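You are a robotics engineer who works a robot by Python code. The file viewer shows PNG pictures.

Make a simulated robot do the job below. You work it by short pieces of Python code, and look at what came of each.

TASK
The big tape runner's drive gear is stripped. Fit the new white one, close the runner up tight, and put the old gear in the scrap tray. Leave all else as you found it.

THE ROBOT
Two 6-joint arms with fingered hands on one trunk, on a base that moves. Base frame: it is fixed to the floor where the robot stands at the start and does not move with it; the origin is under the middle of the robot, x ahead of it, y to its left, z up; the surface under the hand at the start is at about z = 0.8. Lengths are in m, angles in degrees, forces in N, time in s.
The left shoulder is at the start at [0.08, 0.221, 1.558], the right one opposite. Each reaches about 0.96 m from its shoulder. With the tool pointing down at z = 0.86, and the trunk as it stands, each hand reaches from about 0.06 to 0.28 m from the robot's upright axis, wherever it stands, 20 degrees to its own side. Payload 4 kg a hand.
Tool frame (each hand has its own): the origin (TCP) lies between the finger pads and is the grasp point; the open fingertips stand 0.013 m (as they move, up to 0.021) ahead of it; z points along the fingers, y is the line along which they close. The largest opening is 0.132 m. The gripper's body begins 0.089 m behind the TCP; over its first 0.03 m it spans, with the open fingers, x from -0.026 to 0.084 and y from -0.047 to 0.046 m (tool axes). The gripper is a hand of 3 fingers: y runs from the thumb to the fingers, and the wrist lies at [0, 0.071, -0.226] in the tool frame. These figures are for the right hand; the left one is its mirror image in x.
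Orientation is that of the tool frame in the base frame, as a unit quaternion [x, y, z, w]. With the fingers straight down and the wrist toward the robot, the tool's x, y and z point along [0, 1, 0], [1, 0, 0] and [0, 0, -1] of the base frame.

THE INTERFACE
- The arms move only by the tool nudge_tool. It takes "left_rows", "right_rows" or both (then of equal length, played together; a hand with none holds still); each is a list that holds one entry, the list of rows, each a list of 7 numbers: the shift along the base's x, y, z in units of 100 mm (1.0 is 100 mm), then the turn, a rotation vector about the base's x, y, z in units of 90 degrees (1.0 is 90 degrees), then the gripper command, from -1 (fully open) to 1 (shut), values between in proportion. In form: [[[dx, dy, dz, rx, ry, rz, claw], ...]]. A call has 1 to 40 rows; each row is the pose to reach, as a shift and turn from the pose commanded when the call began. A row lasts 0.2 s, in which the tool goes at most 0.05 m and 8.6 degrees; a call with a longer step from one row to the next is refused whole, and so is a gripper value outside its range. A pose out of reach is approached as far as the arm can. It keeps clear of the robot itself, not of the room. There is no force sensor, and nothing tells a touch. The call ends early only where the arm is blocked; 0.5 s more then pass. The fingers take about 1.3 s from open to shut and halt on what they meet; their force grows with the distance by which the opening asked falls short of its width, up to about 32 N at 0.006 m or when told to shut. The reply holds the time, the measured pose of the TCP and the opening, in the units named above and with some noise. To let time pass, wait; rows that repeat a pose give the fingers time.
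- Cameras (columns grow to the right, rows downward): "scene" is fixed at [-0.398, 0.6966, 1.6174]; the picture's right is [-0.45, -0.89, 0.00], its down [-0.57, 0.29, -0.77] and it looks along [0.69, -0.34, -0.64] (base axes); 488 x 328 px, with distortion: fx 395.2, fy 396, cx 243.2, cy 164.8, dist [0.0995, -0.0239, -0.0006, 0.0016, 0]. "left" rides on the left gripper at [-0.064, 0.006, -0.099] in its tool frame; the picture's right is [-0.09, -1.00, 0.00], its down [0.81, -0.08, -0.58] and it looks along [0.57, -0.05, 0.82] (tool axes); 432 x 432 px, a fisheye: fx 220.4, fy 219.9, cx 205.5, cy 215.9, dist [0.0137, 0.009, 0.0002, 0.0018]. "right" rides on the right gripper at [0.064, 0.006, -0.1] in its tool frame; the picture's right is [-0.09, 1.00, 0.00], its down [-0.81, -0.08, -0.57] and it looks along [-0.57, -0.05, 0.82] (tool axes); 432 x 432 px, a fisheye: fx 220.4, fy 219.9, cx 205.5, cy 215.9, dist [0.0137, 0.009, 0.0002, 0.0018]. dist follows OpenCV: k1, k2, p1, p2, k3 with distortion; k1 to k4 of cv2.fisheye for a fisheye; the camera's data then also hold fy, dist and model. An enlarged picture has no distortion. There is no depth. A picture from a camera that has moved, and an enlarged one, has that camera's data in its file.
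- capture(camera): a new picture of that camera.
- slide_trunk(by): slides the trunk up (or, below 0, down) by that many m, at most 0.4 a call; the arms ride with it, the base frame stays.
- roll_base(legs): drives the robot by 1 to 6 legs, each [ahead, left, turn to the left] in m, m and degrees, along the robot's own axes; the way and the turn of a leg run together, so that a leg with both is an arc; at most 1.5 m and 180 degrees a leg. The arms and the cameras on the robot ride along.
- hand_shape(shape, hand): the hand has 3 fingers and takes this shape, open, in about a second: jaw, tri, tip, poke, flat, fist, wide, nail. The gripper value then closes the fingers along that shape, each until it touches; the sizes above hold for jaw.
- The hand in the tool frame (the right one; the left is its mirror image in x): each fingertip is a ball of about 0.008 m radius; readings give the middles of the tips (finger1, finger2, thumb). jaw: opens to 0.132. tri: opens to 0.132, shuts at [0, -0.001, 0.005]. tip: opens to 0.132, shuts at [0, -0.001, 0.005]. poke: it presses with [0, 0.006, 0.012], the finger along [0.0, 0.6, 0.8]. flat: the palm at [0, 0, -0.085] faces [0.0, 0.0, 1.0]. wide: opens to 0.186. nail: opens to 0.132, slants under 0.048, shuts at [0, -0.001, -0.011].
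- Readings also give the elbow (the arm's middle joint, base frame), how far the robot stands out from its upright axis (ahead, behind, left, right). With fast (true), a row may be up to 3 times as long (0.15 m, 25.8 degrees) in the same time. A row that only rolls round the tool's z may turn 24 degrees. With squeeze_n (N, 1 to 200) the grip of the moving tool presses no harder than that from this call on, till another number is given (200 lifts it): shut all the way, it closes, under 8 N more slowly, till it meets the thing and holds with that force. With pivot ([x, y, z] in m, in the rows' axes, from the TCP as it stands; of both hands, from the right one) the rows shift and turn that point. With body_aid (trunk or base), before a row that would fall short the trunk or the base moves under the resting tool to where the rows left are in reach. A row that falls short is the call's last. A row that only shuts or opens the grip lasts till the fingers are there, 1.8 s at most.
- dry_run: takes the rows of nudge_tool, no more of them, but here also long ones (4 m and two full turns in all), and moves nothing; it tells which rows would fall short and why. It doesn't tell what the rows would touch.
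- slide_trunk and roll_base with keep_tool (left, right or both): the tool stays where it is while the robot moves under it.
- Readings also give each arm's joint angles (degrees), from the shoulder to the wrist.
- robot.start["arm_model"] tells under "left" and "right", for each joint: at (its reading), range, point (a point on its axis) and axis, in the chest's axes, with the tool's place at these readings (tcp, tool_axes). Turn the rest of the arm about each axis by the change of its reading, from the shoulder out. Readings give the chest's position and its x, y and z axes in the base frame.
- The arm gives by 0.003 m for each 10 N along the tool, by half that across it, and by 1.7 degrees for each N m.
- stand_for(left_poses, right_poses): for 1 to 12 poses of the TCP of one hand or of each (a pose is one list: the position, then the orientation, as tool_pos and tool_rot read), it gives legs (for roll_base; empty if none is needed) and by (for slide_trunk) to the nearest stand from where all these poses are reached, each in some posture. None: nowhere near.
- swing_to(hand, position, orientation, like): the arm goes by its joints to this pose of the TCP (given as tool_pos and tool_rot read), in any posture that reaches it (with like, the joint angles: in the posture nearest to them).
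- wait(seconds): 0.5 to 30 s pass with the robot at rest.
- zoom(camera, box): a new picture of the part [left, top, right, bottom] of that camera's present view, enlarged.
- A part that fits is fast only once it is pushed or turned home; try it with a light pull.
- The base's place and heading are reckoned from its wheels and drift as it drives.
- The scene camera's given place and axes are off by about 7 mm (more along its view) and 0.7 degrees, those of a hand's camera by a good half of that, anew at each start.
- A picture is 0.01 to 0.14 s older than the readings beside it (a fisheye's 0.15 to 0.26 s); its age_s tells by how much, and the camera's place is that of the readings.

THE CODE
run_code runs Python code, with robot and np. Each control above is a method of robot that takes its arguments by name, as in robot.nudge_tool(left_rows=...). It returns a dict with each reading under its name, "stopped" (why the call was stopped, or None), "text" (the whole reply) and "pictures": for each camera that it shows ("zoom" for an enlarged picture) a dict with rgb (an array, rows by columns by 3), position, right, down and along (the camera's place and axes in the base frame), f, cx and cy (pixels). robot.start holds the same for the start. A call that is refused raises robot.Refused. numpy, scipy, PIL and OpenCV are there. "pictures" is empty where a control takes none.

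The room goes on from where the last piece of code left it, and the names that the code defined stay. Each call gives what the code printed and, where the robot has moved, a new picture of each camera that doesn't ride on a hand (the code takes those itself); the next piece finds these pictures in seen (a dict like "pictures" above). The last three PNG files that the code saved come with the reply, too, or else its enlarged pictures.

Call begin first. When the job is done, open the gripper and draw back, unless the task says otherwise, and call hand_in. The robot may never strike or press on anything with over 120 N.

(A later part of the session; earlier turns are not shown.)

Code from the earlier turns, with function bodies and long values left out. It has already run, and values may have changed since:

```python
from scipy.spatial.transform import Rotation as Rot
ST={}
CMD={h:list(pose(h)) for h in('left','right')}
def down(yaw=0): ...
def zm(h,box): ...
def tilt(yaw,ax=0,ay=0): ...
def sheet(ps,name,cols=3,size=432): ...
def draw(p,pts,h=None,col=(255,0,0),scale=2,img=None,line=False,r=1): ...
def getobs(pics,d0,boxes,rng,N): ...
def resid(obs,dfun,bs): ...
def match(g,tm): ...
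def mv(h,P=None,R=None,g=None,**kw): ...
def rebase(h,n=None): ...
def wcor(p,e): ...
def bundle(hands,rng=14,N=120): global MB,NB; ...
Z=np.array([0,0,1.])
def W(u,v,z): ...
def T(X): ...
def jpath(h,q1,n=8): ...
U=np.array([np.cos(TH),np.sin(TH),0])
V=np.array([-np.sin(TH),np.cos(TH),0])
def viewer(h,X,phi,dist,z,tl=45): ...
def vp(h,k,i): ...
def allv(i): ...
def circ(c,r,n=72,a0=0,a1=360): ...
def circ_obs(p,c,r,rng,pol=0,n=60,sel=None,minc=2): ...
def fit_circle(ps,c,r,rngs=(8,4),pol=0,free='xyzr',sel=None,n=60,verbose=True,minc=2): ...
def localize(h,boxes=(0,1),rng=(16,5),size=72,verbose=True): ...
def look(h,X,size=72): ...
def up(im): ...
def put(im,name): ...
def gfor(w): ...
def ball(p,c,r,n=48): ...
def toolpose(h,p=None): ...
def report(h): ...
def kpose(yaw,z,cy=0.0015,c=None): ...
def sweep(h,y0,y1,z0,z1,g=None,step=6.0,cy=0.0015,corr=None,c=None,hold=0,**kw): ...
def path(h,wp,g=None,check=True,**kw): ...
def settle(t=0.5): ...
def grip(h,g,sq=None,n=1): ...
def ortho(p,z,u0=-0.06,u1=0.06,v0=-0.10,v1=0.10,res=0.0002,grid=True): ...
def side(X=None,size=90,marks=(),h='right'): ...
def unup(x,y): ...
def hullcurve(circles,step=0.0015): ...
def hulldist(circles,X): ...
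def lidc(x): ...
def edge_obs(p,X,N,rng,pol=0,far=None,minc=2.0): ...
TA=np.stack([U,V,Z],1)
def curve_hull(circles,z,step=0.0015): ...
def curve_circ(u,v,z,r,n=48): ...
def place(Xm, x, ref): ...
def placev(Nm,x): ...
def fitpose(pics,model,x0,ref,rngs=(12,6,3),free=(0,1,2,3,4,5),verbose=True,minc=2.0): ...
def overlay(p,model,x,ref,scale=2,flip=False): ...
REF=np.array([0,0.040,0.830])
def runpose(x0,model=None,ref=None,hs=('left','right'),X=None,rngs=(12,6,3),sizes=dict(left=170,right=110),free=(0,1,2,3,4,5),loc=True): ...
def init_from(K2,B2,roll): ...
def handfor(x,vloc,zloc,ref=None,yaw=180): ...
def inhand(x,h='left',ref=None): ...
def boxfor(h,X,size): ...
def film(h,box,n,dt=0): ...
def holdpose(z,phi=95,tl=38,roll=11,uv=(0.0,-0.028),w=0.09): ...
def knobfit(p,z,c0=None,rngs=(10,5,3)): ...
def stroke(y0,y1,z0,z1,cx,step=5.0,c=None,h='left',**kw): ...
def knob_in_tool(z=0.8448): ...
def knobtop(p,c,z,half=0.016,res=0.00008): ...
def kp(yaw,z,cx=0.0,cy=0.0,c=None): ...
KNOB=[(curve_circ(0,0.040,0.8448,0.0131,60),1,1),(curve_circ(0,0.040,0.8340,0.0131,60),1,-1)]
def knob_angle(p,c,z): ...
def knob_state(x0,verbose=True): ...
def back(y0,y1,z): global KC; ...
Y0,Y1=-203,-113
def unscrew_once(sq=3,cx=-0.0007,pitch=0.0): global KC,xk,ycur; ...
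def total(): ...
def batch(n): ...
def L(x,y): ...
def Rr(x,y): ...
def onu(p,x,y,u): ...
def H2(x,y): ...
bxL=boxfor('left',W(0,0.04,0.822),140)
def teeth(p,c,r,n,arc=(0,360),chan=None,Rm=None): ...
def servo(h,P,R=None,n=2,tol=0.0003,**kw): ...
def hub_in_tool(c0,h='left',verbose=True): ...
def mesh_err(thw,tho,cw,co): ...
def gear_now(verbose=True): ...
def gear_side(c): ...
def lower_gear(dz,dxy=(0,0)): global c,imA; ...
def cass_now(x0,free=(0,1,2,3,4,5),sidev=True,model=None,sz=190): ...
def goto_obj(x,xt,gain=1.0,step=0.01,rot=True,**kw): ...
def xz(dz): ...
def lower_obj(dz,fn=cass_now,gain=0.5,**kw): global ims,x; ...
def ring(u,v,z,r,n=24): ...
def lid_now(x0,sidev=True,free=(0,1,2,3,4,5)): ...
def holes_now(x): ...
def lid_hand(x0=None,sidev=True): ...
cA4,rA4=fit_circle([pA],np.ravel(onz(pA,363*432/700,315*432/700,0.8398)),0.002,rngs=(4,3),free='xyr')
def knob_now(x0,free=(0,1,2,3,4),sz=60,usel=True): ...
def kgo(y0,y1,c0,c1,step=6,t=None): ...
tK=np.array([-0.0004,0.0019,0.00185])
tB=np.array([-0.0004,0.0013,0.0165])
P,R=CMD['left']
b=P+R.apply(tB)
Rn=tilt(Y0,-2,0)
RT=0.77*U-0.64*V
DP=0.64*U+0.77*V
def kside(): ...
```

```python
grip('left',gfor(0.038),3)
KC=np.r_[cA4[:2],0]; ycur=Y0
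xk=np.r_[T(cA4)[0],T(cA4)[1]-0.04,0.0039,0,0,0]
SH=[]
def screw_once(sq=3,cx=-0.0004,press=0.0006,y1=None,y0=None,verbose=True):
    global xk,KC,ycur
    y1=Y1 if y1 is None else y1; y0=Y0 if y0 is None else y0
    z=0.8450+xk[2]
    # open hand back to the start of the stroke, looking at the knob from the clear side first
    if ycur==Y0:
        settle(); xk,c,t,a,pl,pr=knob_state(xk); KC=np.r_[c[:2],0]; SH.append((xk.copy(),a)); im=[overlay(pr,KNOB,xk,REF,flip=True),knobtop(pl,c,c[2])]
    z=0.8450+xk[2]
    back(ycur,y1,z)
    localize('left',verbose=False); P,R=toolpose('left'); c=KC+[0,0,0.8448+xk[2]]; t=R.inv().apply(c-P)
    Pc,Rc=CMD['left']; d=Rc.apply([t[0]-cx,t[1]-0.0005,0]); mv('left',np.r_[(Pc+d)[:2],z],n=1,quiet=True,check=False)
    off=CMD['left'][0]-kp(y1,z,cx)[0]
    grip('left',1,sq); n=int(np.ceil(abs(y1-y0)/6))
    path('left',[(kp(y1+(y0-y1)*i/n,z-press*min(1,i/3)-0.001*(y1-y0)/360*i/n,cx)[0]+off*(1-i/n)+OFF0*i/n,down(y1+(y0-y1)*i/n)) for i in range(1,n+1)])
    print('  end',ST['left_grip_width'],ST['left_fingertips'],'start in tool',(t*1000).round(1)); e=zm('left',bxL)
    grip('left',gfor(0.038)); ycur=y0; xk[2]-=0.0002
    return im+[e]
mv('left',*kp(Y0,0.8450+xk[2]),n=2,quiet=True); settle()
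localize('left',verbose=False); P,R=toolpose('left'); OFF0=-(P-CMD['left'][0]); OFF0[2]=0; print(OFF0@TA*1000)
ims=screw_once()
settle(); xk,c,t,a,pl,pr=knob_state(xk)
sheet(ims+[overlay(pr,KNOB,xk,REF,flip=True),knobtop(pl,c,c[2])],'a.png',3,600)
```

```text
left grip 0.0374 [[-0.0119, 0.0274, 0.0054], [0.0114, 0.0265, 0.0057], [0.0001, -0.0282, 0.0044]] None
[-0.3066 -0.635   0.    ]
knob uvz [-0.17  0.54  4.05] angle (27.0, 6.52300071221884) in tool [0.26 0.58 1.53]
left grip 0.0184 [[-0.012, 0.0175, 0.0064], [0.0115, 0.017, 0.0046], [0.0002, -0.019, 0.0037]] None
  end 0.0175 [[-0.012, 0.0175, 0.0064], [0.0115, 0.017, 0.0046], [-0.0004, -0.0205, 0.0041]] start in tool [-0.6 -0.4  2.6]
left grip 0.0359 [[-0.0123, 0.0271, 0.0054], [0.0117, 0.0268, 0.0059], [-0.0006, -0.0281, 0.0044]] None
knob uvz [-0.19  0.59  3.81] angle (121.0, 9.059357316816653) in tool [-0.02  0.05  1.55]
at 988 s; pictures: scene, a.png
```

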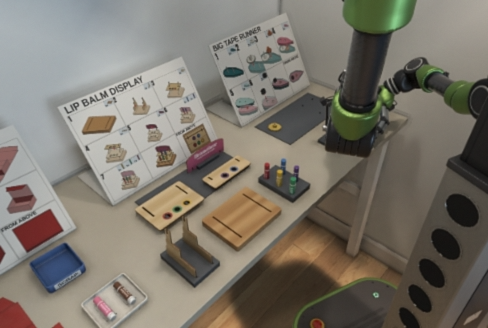

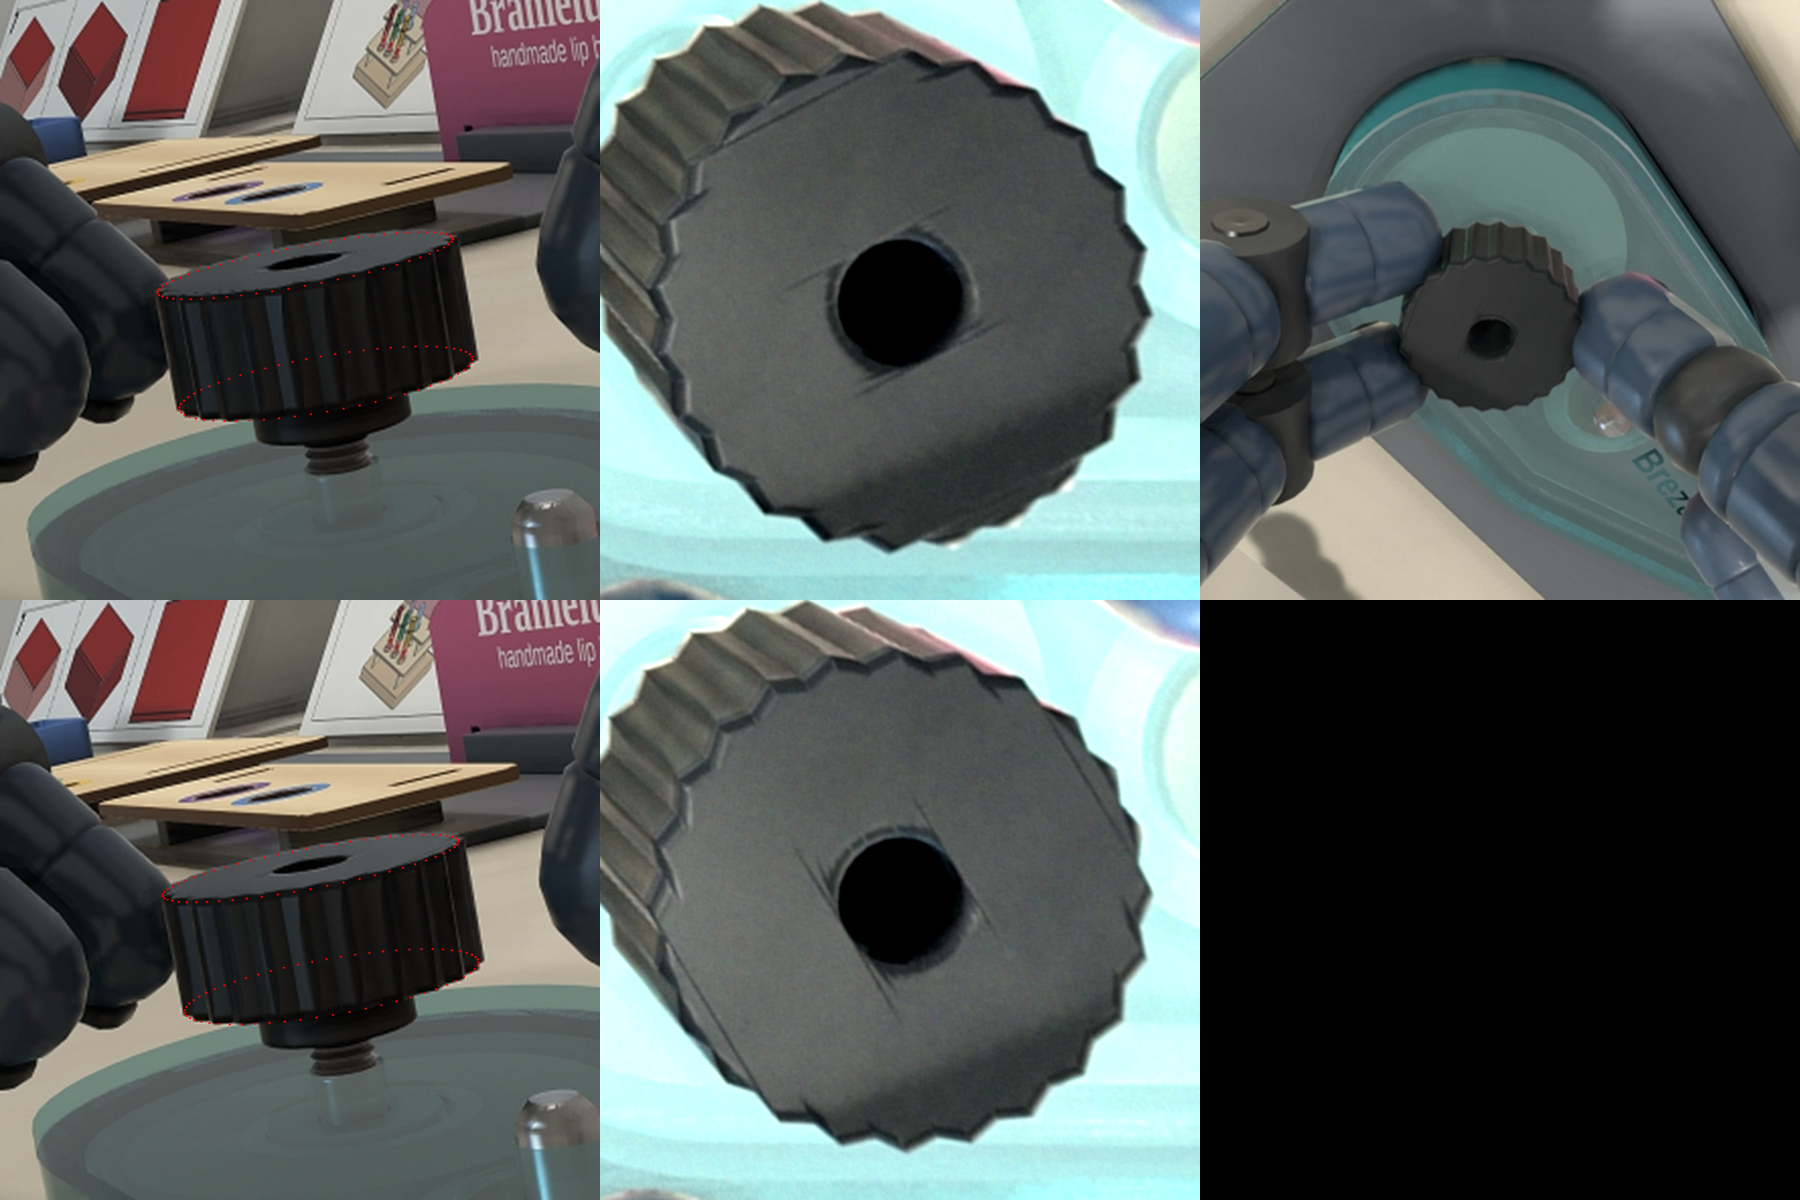

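```python
import time
for k in range(5):
    t0=time.time(); ims=screw_once(press=0.0003)
    if abs(xk[0])>0.002 or abs(xk[1])>0.0025: print('moved'); break
settle(); xk,c,t,a,pl,pr=knob_state(xk)
print(time.time()-t0)
sheet([ims[2],overlay(pr,KNOB,xk,REF,flip=True),knobtop(pl,c,c[2])],'a.png',3,600)
```

```text
knob uvz [-0.13  0.83  3.85] angle (121.0, 10.081878718199764) in tool [-0.18 -0.06  1.49]
left grip 0.0188 [[-0.012, 0.0169, 0.0048], [0.0122, 0.017, 0.0054], [0.0001, -0.0193, 0.0048]] None
  end 0.0174 [[-0.012, 0.0169, 0.0048], [0.0122, 0.017, 0.0054], [0.0, -0.0189, 0.0047]] start in tool [-0.8  1.   2.4]
left grip 0.0373 [[-0.0115, 0.0268, 0.0047], [0.0125, 0.0269, 0.0047], [0.0, -0.0278, 0.0046]] None
knob uvz [-0.23  0.71  3.48] angle (33.0, 5.598897210000125) in tool [-0.39  0.88  2.22]
left grip 0.0185 [[-0.0114, 0.0177, 0.0045], [0.0121, 0.0184, 0.0051], [0.0002, -0.0174, 0.0039]] None
  end 0.018 [[-0.0114, 0.0177, 0.0045], [0.0121, 0.0184, 0.0051], [0.0001, -0.0194, 0.0057]] start in tool [-0.7  1.6  2.6]
left grip 0.0377 [[-0.0123, 0.0264, 0.0046], [0.0118, 0.028, 0.005], [-0.0002, -0.0278, 0.0038]] None
knob uvz [-0.6   0.47  3.4 ] angle (126.0, 11.09775067717545) in tool [-0.28  0.31  1.71]
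left grip 0.0188 [[-0.013, 0.0178, 0.005], [0.0119, 0.0183, 0.0063], [0.0003, -0.0193, 0.0042]] None
  end 0.0188 [[-0.013, 0.0178, 0.005], [0.0122, 0.017, 0.0043], [0.0003, -0.0193, 0.0042]] start in tool [-1.1  0.8  2.4]
left grip 0.0375 [[-0.012, 0.0272, 0.0044], [0.0115, 0.0276, 0.0043], [0.0004, -0.0279, 0.0042]] None
knob uvz [-0.68  0.54  3.05] angle (37.0, 6.448553867959423) in tool [-0.1  -0.01  1.95]
left grip 0.0195 [[-0.0118, 0.0183, 0.0051], [0.012, 0.0167, 0.0045], [-0.0004, -0.0187, 0.0034]] None
  end 0.0187 [[-0.0118, 0.0183, 0.0051], [0.012, 0.0167, 0.0045], [-0.0004, -0.0187, 0.0034]] start in tool [-0.  -0.3  3.3]
left grip 0.0369 [[-0.0119, 0.0273, 0.005], [0.0119, 0.0271, 0.0054], [0.0003, -0.0289, 0.0053]] None
knob uvz [-0.6   0.4   2.91] angle (130.0, 11.60038959540128) in tool [-0.4  -0.17  2.01]
left grip 0.0179 [[-0.012, 0.0184, 0.0061], [0.0117, 0.0185, 0.0053], [-0.0004, -0.0189, 0.0052]] None
  end 0.0178 [[-0.0121, 0.0169, 0.0053], [0.0116, 0.0179, 0.0054], [-0.0004, -0.0189, 0.0052]] start in tool [-0.4  0.4  2.8]
left grip 0.0379 [[-0.0123, 0.0265, 0.006], [0.0119, 0.0275, 0.005], [-0.0004, -0.0281, 0.0048]] None
knob uvz [-0.53  0.67  2.62] angle (42.0, 5.899090436356959) in tool [-0.19  0.21  1.96]
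79.31343841552734
at 1048 s; pictures: scene, a.png
```

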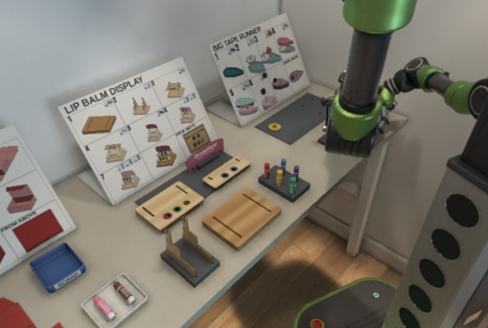

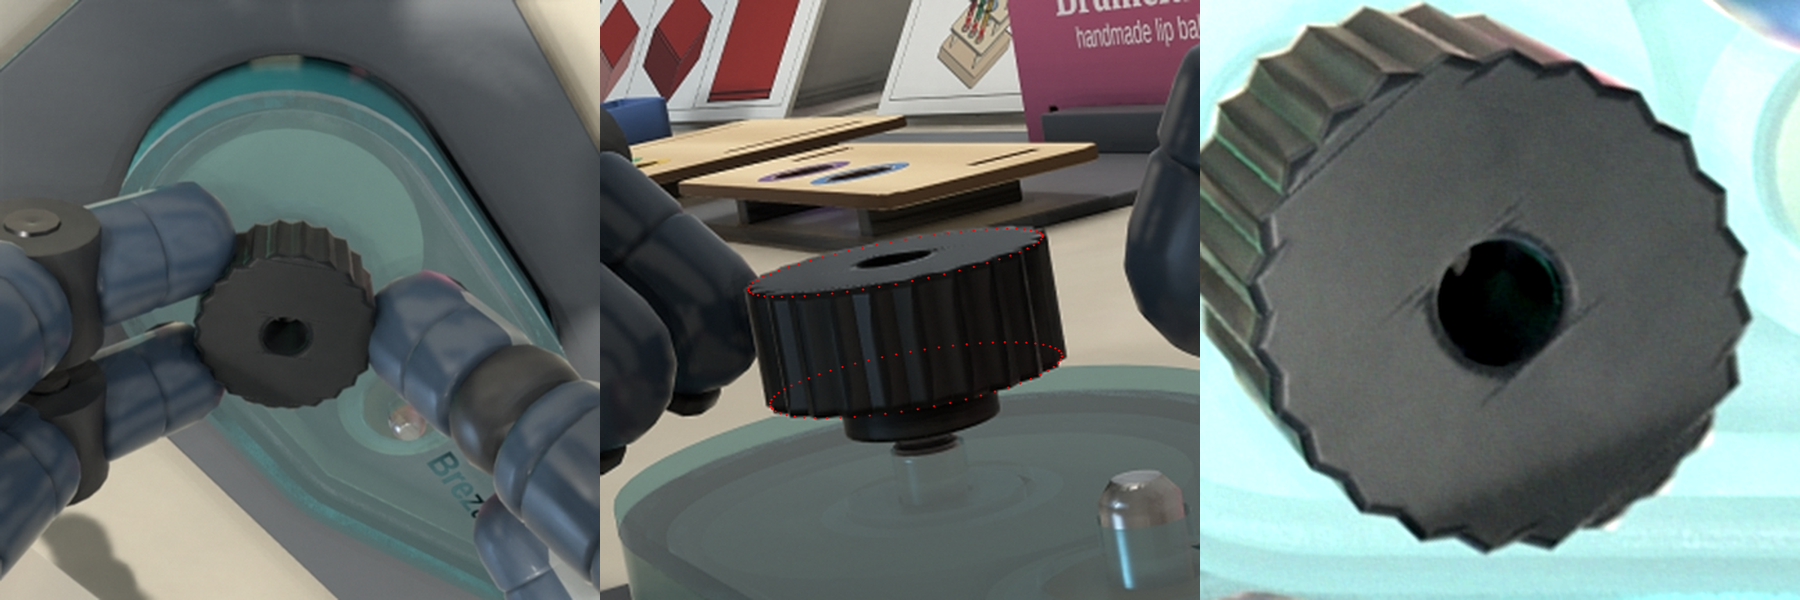

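```python
for k in range(5):
    ims=screw_once(press=0.0002)
    if abs(xk[0])>0.002 or abs(xk[1])>0.0025: print('moved'); break
settle(); xk,c,t,a,pl,pr=knob_state(xk)
sheet([ims[2],overlay(pr,KNOB,xk,REF,flip=True),knobtop(pl,c,c[2])],'a.png',3,600)
```

```text
knob uvz [-0.55  0.6   2.62] angle (42.0, 5.354668948925989) in tool [-0.15  0.24  1.99]
left grip 0.0188 [[-0.0111, 0.0165, 0.0065], [0.0126, 0.0174, 0.0052], [-0.0003, -0.0193, 0.0041]] None
  end 0.0182 [[-0.0111, 0.0165, 0.0065], [0.0126, 0.0174, 0.0052], [-0.0003, -0.0193, 0.0041]] start in tool [-0.1  0.7  3.3]
left grip 0.0383 [[-0.0121, 0.0271, 0.0049], [0.0121, 0.0269, 0.0046], [-0.0004, -0.0288, 0.0041]] None
knob uvz [-0.52  0.62  2.37] angle (134.0, 10.014148596471104) in tool [-0.1   0.42  2.  ]
left grip 0.0212 [[-0.0119, 0.0181, 0.0051], [0.0122, 0.017, 0.0057], [-0.0006, -0.0201, 0.0044]] None
  end 0.0212 [[-0.0118, 0.0171, 0.0056], [0.012, 0.0159, 0.0052], [-0.0006, -0.0201, 0.0044]] start in tool [-0.8  0.6  3.4]
left grip 0.0389 [[-0.0129, 0.0269, 0.0055], [0.0118, 0.0274, 0.0052], [-0.0004, -0.0275, 0.0043]] None
knob uvz [-0.52  0.78  2.05] angle (66.0, 6.009324605784314) in tool [-0.25  0.26  2.48]
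left grip 0.0204 [[-0.0126, 0.0181, 0.0051], [0.012, 0.0165, 0.0047], [-0.0001, -0.0186, 0.0033]] None
  end 0.0197 [[-0.0116, 0.017, 0.0056], [0.0118, 0.0164, 0.0047], [-0.0001, -0.02, 0.004]] start in tool [-0.5  0.1  3.1]
left grip 0.0367 [[-0.0118, 0.0268, 0.0063], [0.0114, 0.0273, 0.0063], [0.0001, -0.0282, 0.0039]] None
knob uvz [-0.54  0.55  2.  ] angle (158.0, 9.820997667030095) in tool [0.55 0.55 2.01]
left grip 0.0191 [[-0.0121, 0.0173, 0.0053], [0.012, 0.0161, 0.006], [0.0001, -0.02, 0.0038]] None
  end 0.0188 [[-0.0121, 0.0173, 0.0053], [0.0119, 0.0154, 0.0063], [0.0001, -0.02, 0.0038]] start in tool [-1.4  1.   2.6]
left grip 0.0361 [[-0.0123, 0.0261, 0.006], [0.0113, 0.0267, 0.006], [0.0001, -0.028, 0.0038]] None
knob uvz [-0.35  0.84  1.71] angle (70.0, 6.145789933472408) in tool [-0.42  0.59  2.11]
left grip 0.0187 [[-0.0126, 0.0181, 0.0045], [0.0117, 0.0181, 0.0046], [0.0001, -0.0189, 0.0033]] None
  end 0.0181 [[-0.0112, 0.0171, 0.0053], [0.0115, 0.0173, 0.0058], [0.0005, -0.0194, 0.0045]] start in tool [-0.9  1.   3.7]
left grip 0.0374 [[-0.0123, 0.0278, 0.0059], [0.0116, 0.0275, 0.0046], [-0.0002, -0.0279, 0.0038]] None
knob uvz [-0.51  0.43  1.5 ] angle (162.0, 9.485895061515604) in tool [ 0.03 -0.27  2.92]
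at 1108 s; pictures: scene, a.png
```

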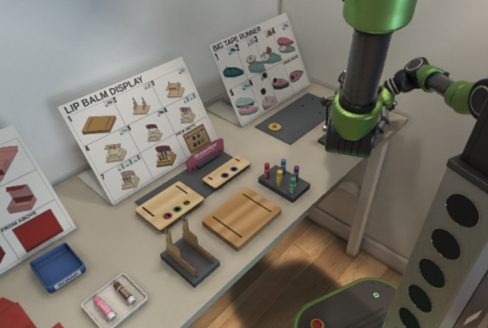

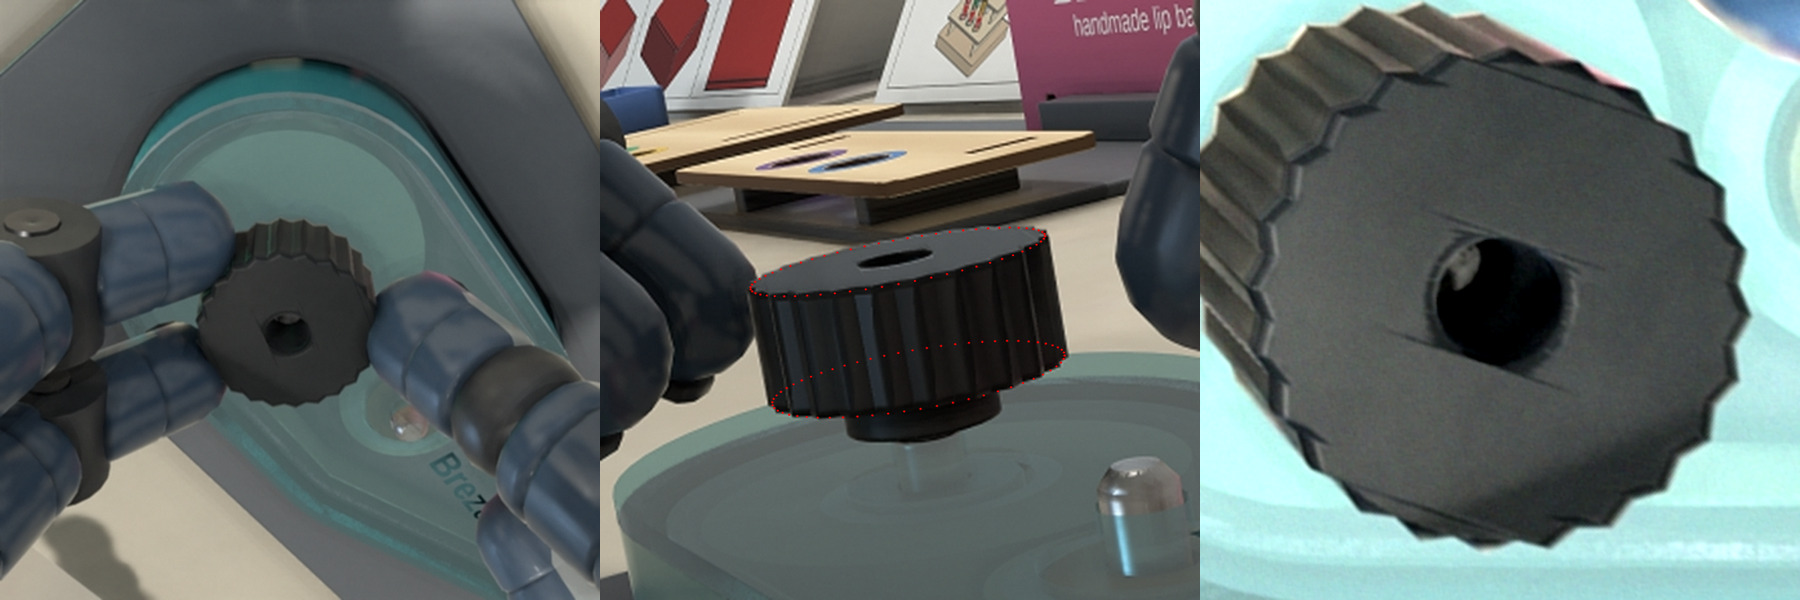

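```python
for k in range(5):
    ims=screw_once(press=0.0002)
    if abs(xk[0])>0.002 or abs(xk[1])>0.0025: print('moved'); break
    if len(SH)>1 and (SH[-2][1]-SH[-1][1])%180<50: print('lagging'); break
settle(); xk,c,t,a,pl,pr=knob_state(xk)
sheet([ims[2],overlay(pr,KNOB,xk,REF,flip=True),knobtop(pl,c,c[2])],'a.png',3,600)
```

```text
knob uvz [-0.47  0.75  1.45] angle (161.0, 8.247074035700924) in tool [ 0.7  -0.03  2.73]
left grip 0.0189 [[-0.0121, 0.0182, 0.0045], [0.0113, 0.0183, 0.0054], [0.0001, -0.018, 0.004]] None
  end 0.0194 [[-0.0121, 0.0182, 0.0045], [0.0113, 0.0183, 0.0054], [0.0, -0.0193, 0.0036]] start in tool [-0.3  0.9  3.5]
left grip 0.0377 [[-0.0119, 0.0255, 0.0052], [0.012, 0.0268, 0.0058], [0.0005, -0.0283, 0.0047]] None
knob uvz [-0.59  0.42  1.29] angle (73.0, 7.007213110323813) in tool [0.21 0.31 1.59]
left grip 0.0213 [[-0.0122, 0.0182, 0.0047], [0.0126, 0.0171, 0.0051], [-0.0002, -0.0197, 0.0048]] None
  end 0.0187 [[-0.0123, 0.0172, 0.0047], [0.012, 0.0156, 0.0064], [-0.0002, -0.0197, 0.0048]] start in tool [-0.3  0.5  3.4]
left grip 0.0368 [[-0.0114, 0.0281, 0.0058], [0.0119, 0.0279, 0.0056], [0.0003, -0.0277, 0.0041]] None
knob uvz [-0.46  0.76  0.95] angle (171.0, 7.9396170776619535) in tool [-0.78 -0.28  2.9 ]
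left grip 0.0182 [[-0.0124, 0.0177, 0.0051], [0.0119, 0.0179, 0.0066], [-0.0003, -0.0182, 0.0038]] None
  end 0.0161 [[-0.0124, 0.0177, 0.0051], [0.012, 0.0167, 0.0059], [0.0004, -0.0195, 0.0048]] start in tool [-0.7  0.6  3. ]
left grip 0.0371 [[-0.0118, 0.027, 0.005], [0.0124, 0.0266, 0.0049], [0.0006, -0.0279, 0.0052]] None
knob uvz [-0.52  0.82  0.76] angle (89.0, 7.9118701243309015) in tool [0.06 0.13 2.42]
left grip 0.0199 [[-0.0126, 0.0181, 0.0052], [0.0114, 0.0192, 0.0051], [0.0001, -0.0187, 0.0042]] None
  end 0.0193 [[-0.0126, 0.0181, 0.0052], [0.0119, 0.0172, 0.0046], [0.0001, -0.0187, 0.0042]] start in tool [-0.5  0.3  3.5]
left grip 0.0387 [[-0.0117, 0.0255, 0.0047], [0.0119, 0.0272, 0.0039], [-0.0008, -0.0283, 0.0046]] None
knob uvz [-0.55  0.69  0.52] angle (3.0, 7.033369043643937) in tool [ 0.57 -0.    3.38]
left grip 0.0209 [[-0.0125, 0.0179, 0.0049], [0.013, 0.0172, 0.0052], [-0.0008, -0.0193, 0.0036]] None
  end 0.0204 [[-0.0125, 0.0179, 0.0049], [0.0117, 0.0164, 0.005], [-0.0005, -0.0182, 0.0041]] start in tool [-0.1 -0.1  3.8]
left grip 0.0374 [[-0.012, 0.0261, 0.0055], [0.0122, 0.0257, 0.0046], [-0.0003, -0.0287, 0.0033]] None
knob uvz [-0.5   0.85  0.29] angle (96.0, 7.771437109996335) in tool [0.   0.08 2.42]
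at 1166 s; pictures: scene, a.png
```

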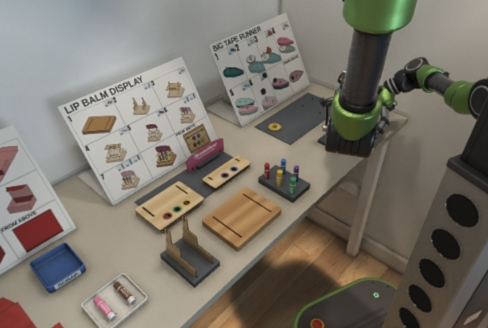

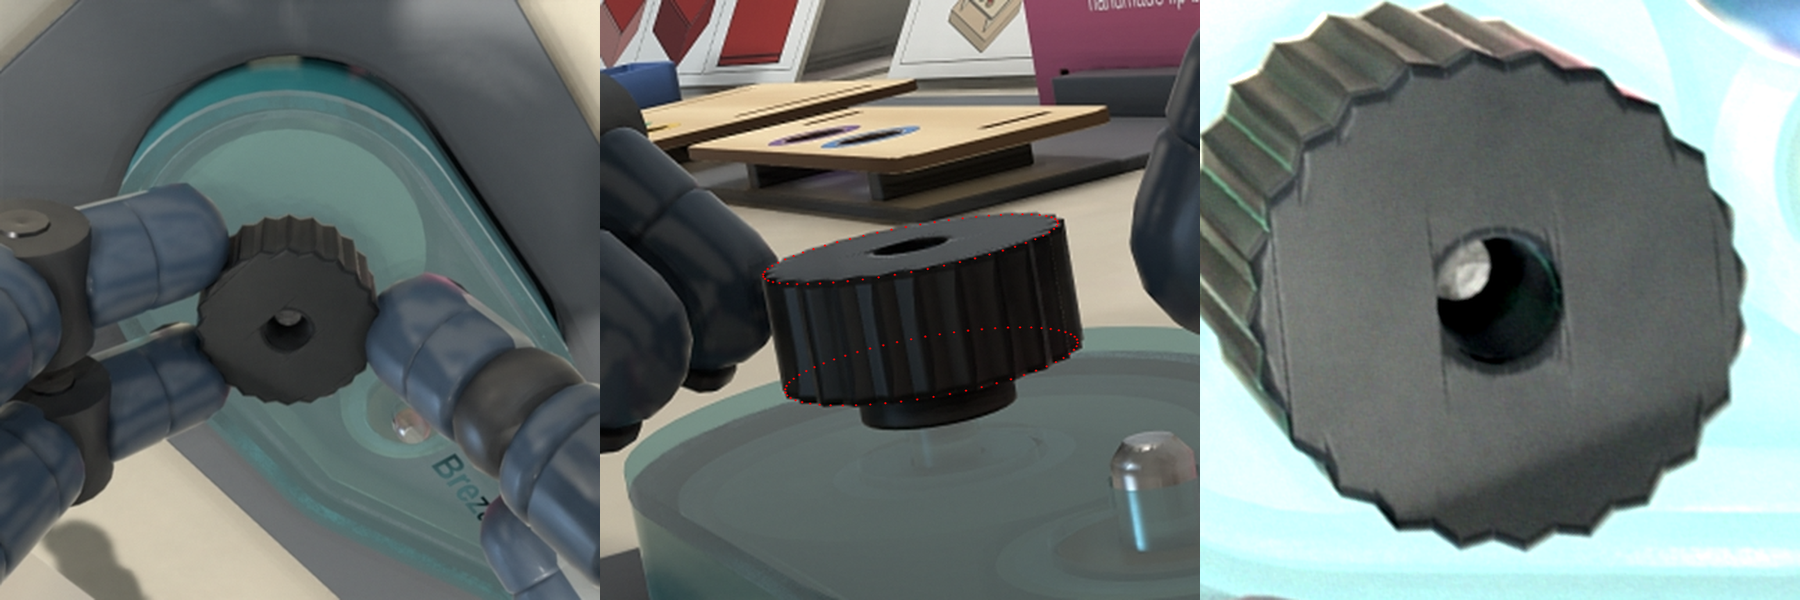

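```python
for k in range(2):
    ims=screw_once(press=0.0002)
settle(); xk,c,t,a,pl,pr=knob_state(xk)
sheet([ims[2],overlay(pr,KNOB,xk,REF,flip=True),knobtop(pl,c,c[2])],'a.png',3,600)
```

```text
knob uvz [-0.49  0.87  0.3 ] angle (96.0, 7.118989863603043) in tool [-0.04  0.11  2.42]
left grip 0.0186 [[-0.0118, 0.0169, 0.0059], [0.0123, 0.0169, 0.0045], [-0.0001, -0.0205, 0.0038]] None
  end 0.0175 [[-0.0116, 0.0128, 0.0058], [0.0123, 0.0169, 0.0045], [0.0009, -0.0177, 0.0042]] start in tool [-0.8  0.4  2.8]
left grip 0.039 [[-0.012, 0.0273, 0.0053], [0.0122, 0.0271, 0.0046], [0.0004, -0.0283, 0.0036]] None
knob uvz [-0.78 -0.09  0.14] angle (9.0, 5.978417644009413) in tool [ 0.99 -0.24  3.13]
left grip 0.0134 [[-0.0126, 0.0159, 0.0057], [0.0123, 0.0162, 0.0057], [0.0, -0.018, 0.0053]] None
  end 0.0062 [[-0.0124, 0.0162, 0.0074], [0.0122, 0.0059, 0.0048], [-0.0005, -0.0159, 0.0054]] start in tool [-0.6  1.1  3.7]
left grip 0.0381 [[-0.0121, 0.027, 0.0044], [0.0122, 0.0274, 0.0049], [0.0, -0.0279, 0.0039]] None
knob uvz [-0.37  0.44  0.28] angle (166.0, 10.211084650543736) in tool [-0.63 -0.25  2.56]
at 1194 s; pictures: scene, a.png
```

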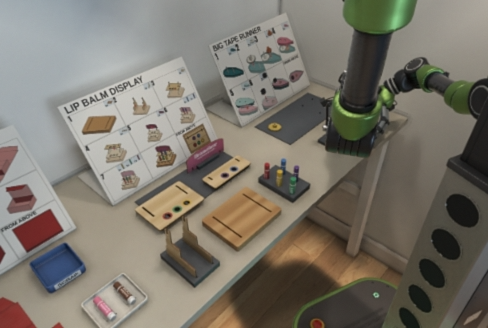

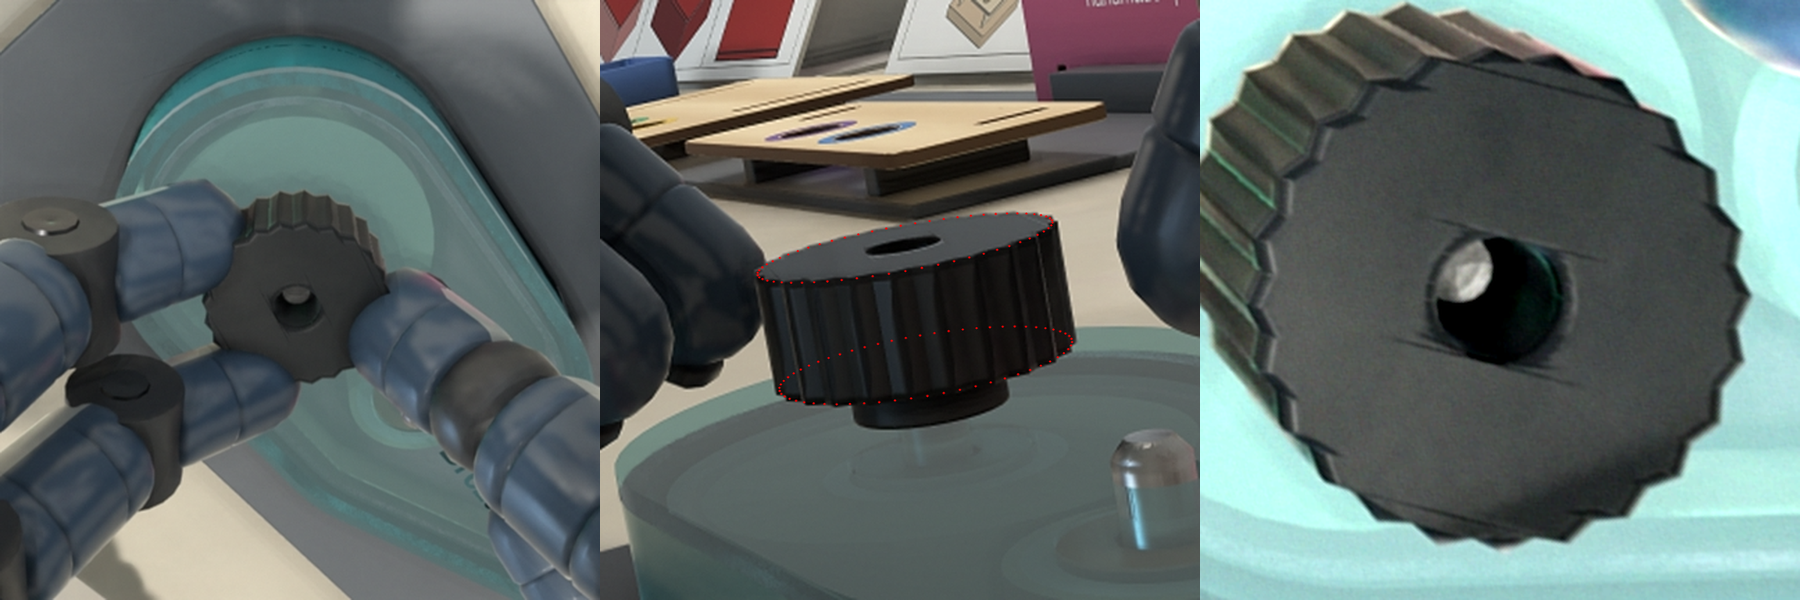

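```python
def screw2(y1,y0,sq=3,zt=0.0018,cx=-0.0003,cy=0.0005,show=True):
    global xk,KC,ycur
    KC=np.r_[place(np.array([[0,0.04,0.8448]]),xk,REF)[0][:2],0]; ztop=0.8448+xk[2]
    z=ztop+zt-0.0022
    if ycur!=y1: back(ycur,y1,z)
    for i in range(4):
        localize('left',verbose=False); P,R=toolpose('left'); t=R.inv().apply(KC+[0,0,ztop]-P); e=t-[cx,cy,zt]
        if np.abs(e).max()<0.00045: break
        mv('left',CMD['left'][0]+0.8*R.apply(e),n=1,quiet=True,check=False); settle()
    P0,R0=CMD['left']; err=P-P0
    grip('left',1,sq); w0=ST['left_grip_width']; a=zm('left',bxL)
    if w0<0.0165: print('bad grip'); grip('left',gfor(0.038)); ycur=y1; return [a]
    n=int(np.ceil(abs(y1-y0)/5)); wp=[]
    for i in range(1,n+1):
        Rz=Rot.from_euler('z',(y0-y1)*i/n,degrees=True); f=i/n*abs(y1-y0)/90
        Pt=KC+Rz.apply(P-KC)-Z*0.00025*f
        wp.append((Pt-(err*(1-f)+np.r_[-OFF0[:2],err[2]]*f),Rz*R0))
    path('left',wp)
    print('  start in tool',(t*1000).round(1),'end',ST['left_grip_width'],ST['left_fingertips']); e=zm('left',bxL)
    grip('left',gfor(0.038)); ycur=y0; settle()
    xk,c,t,an,pl,pr=knob_state(xk); SH.append((xk.copy(),an))
    return [a,e,overlay(pr,KNOB,xk,REF,flip=True),knobtop(pl,c,c[2])]
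xk[2]=0.0001
ims=screw2(-150,Y0,sq=3)
sheet(ims,'a.png',2,700)
```

```text
left grip 0.0209 [[-0.0115, 0.017, 0.0055], [0.0119, 0.0192, 0.0054], [-0.0004, -0.0184, 0.0046]] None
  start in tool [0.6 0.2 1.8] end 0.0184 [[-0.0122, 0.0137, 0.0043], [0.0122, 0.0172, 0.0056], [-0.0003, -0.0171, 0.0035]]
left grip 0.0383 [[-0.0122, 0.0266, 0.0053], [0.0114, 0.0264, 0.0052], [-0.0002, -0.0285, 0.0044]] None
knob uvz [-0.63  0.71  0.03] angle (160.0, 8.324556937551717) in tool [0.86 0.7  2.17]
at 1217 s; pictures: scene, a.png
```

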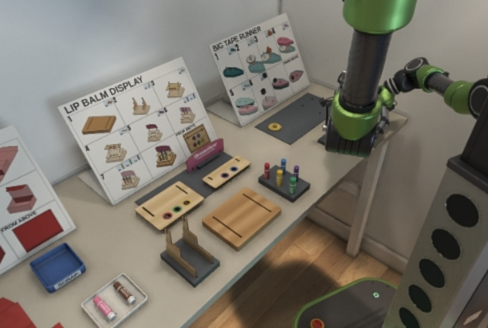

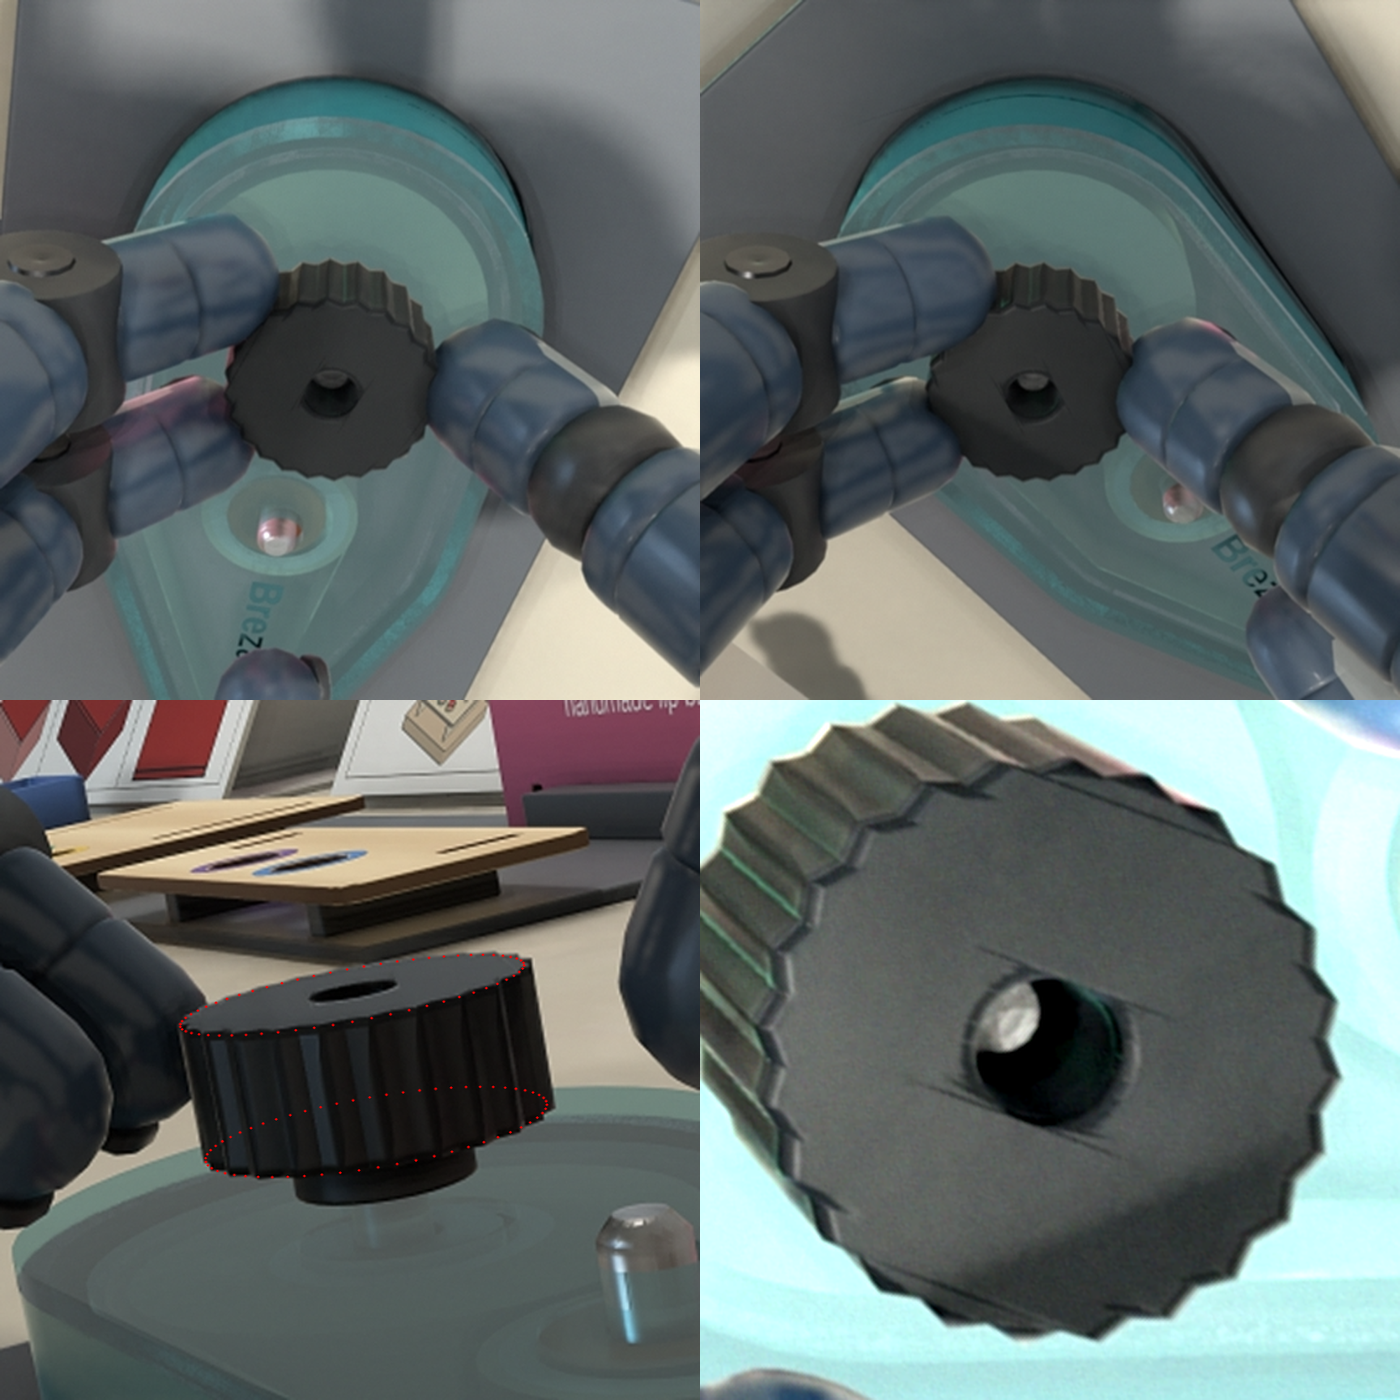

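```python
ims=screw2(-160,Y0,sq=5,zt=0.0014,cx=0.0,cy=0.0008)
sheet(ims,'a.png',2,700)
```

```text
left grip 0.0195 [[-0.0126, 0.0162, 0.0042], [0.0129, 0.0174, 0.0047], [-0.0006, -0.0187, 0.0035]] None
  start in tool [0.  0.7 1.3] end 0.0151 [[-0.0123, 0.0116, 0.0051], [0.0122, 0.0141, 0.004], [-0.0003, -0.0162, 0.0047]]
left grip 0.0368 [[-0.0118, 0.0268, 0.0055], [0.0119, 0.0262, 0.0048], [0.0, -0.028, 0.0042]] None
knob uvz [-0.52  0.52  0.14] angle (128.0, 11.013263823462905) in tool [-0.15  0.51  0.83]
at 1231 s; pictures: scene, a.png
```

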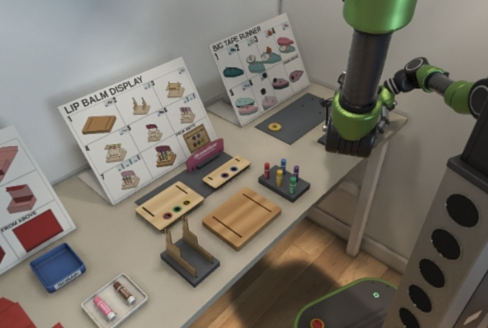

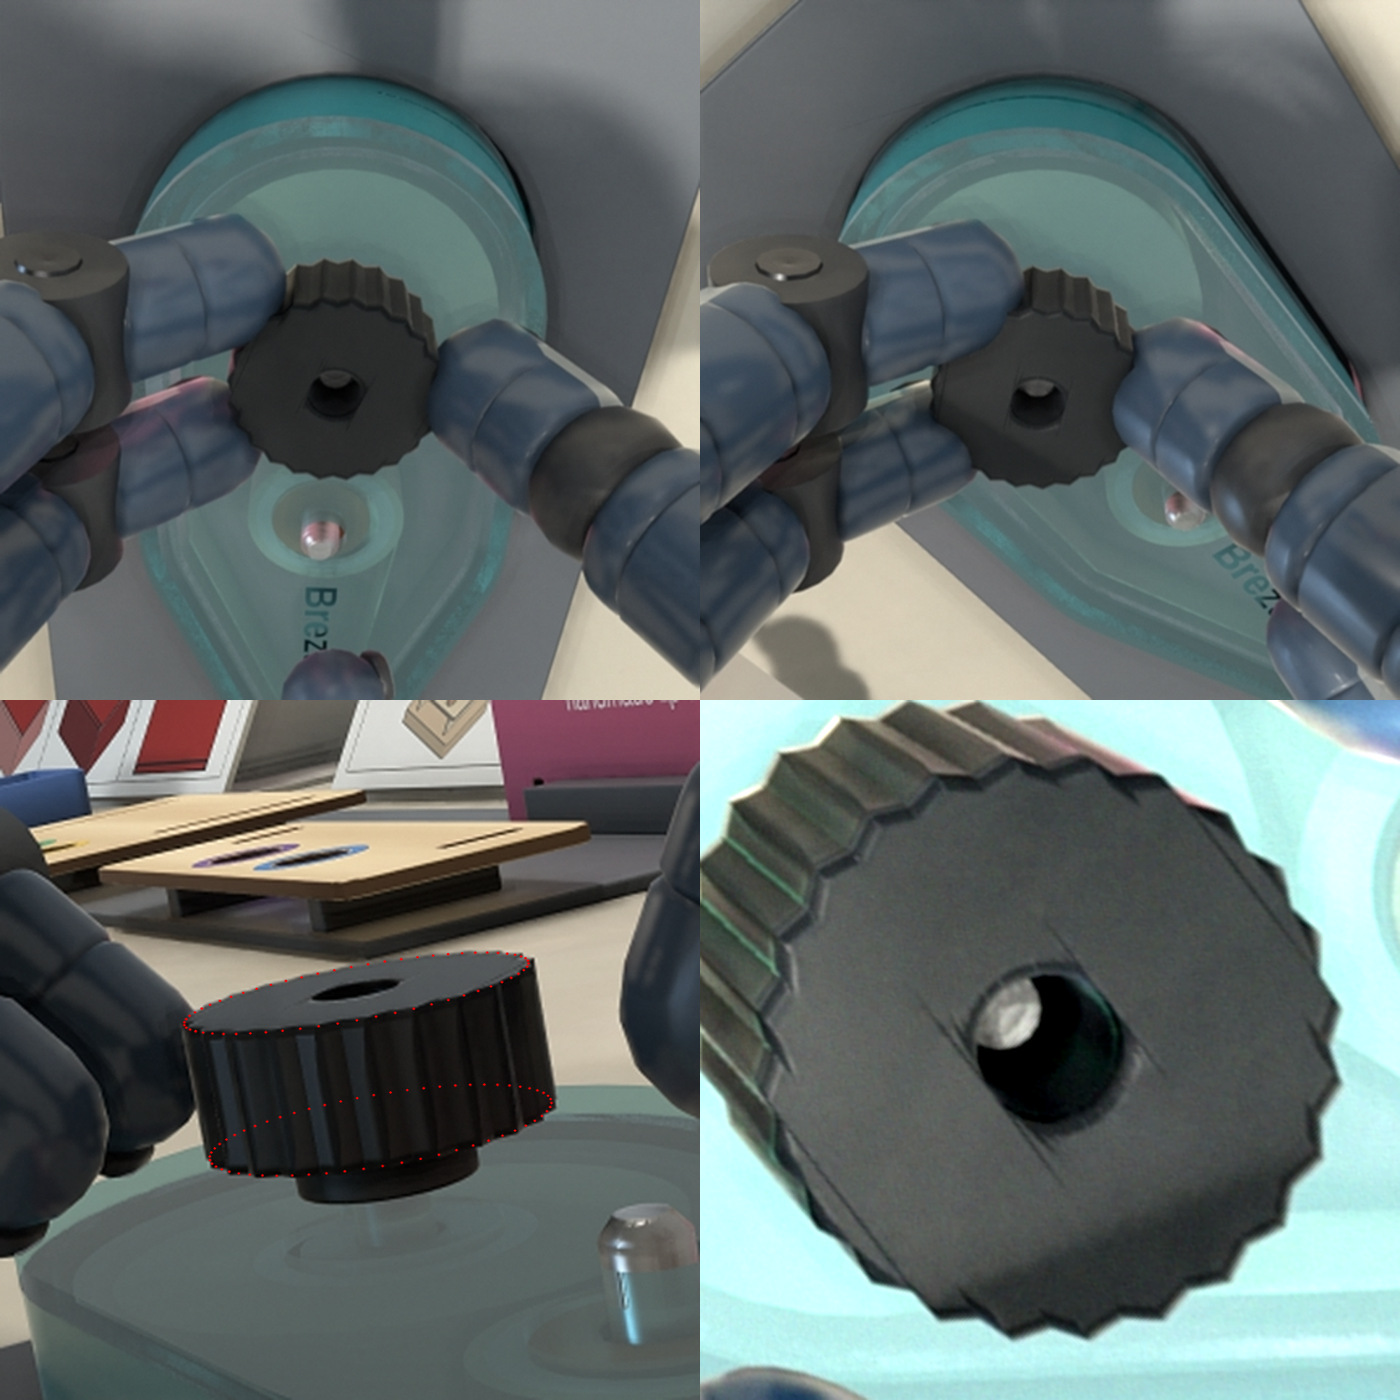

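```python
allims=[]
for k in range(2):
    a0=SH[-1][1]
    ims=screw2(-160,Y0,sq=5,zt=0.0014,cx=0.0,cy=0.0008); allims+=ims[1:]
    d=(a0-SH[-1][1])%180; print('turned',d)
    if d<6 or d>170: break
sheet(allims,'a.png',3,600)
```

```text
left grip 0.0073 [[-0.0118, 0.0136, 0.0057], [0.012, 0.0097, 0.0057], [0.0006, -0.0172, 0.0044]] None
bad grip
left grip 0.038 [[-0.0116, 0.0271, 0.0045], [0.0119, 0.0266, 0.0047], [0.0001, -0.0282, 0.0039]] None
turned 0.0
Traceback (most recent call last):
  File "code156", line 7, in <module>
    sheet(allims,'a.png',3,600)
    ~~~~~^^^^^^^^^^^^^^^^^^^^^^
  File "code11", line 40, in sheet
    im.save(name)
    ~~~~~~~^^^^^^
ValueError: cannot write empty image
at 1244 s; pictures: scene
```

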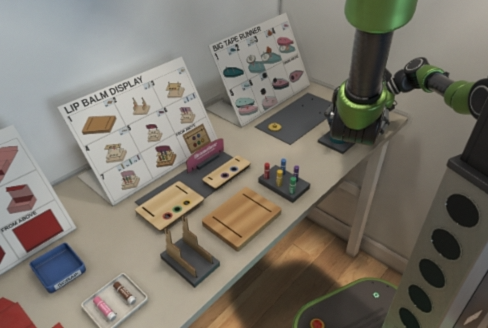

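```python
settle(); xk,c,t,an,pl,pr=knob_state(xk)
sheet([ims[0],zm('left',bxL),overlay(pr,KNOB,xk,REF,flip=True),up(look('right',W(0,0.02,0.822),130))],'a.png',2,700)
```

```text
knob uvz [-0.45  0.45  0.15] angle (129.0, 6.784897485537925) in tool [-0.8  -0.1   1.45]
at 1251 s; pictures: scene, a.png
```

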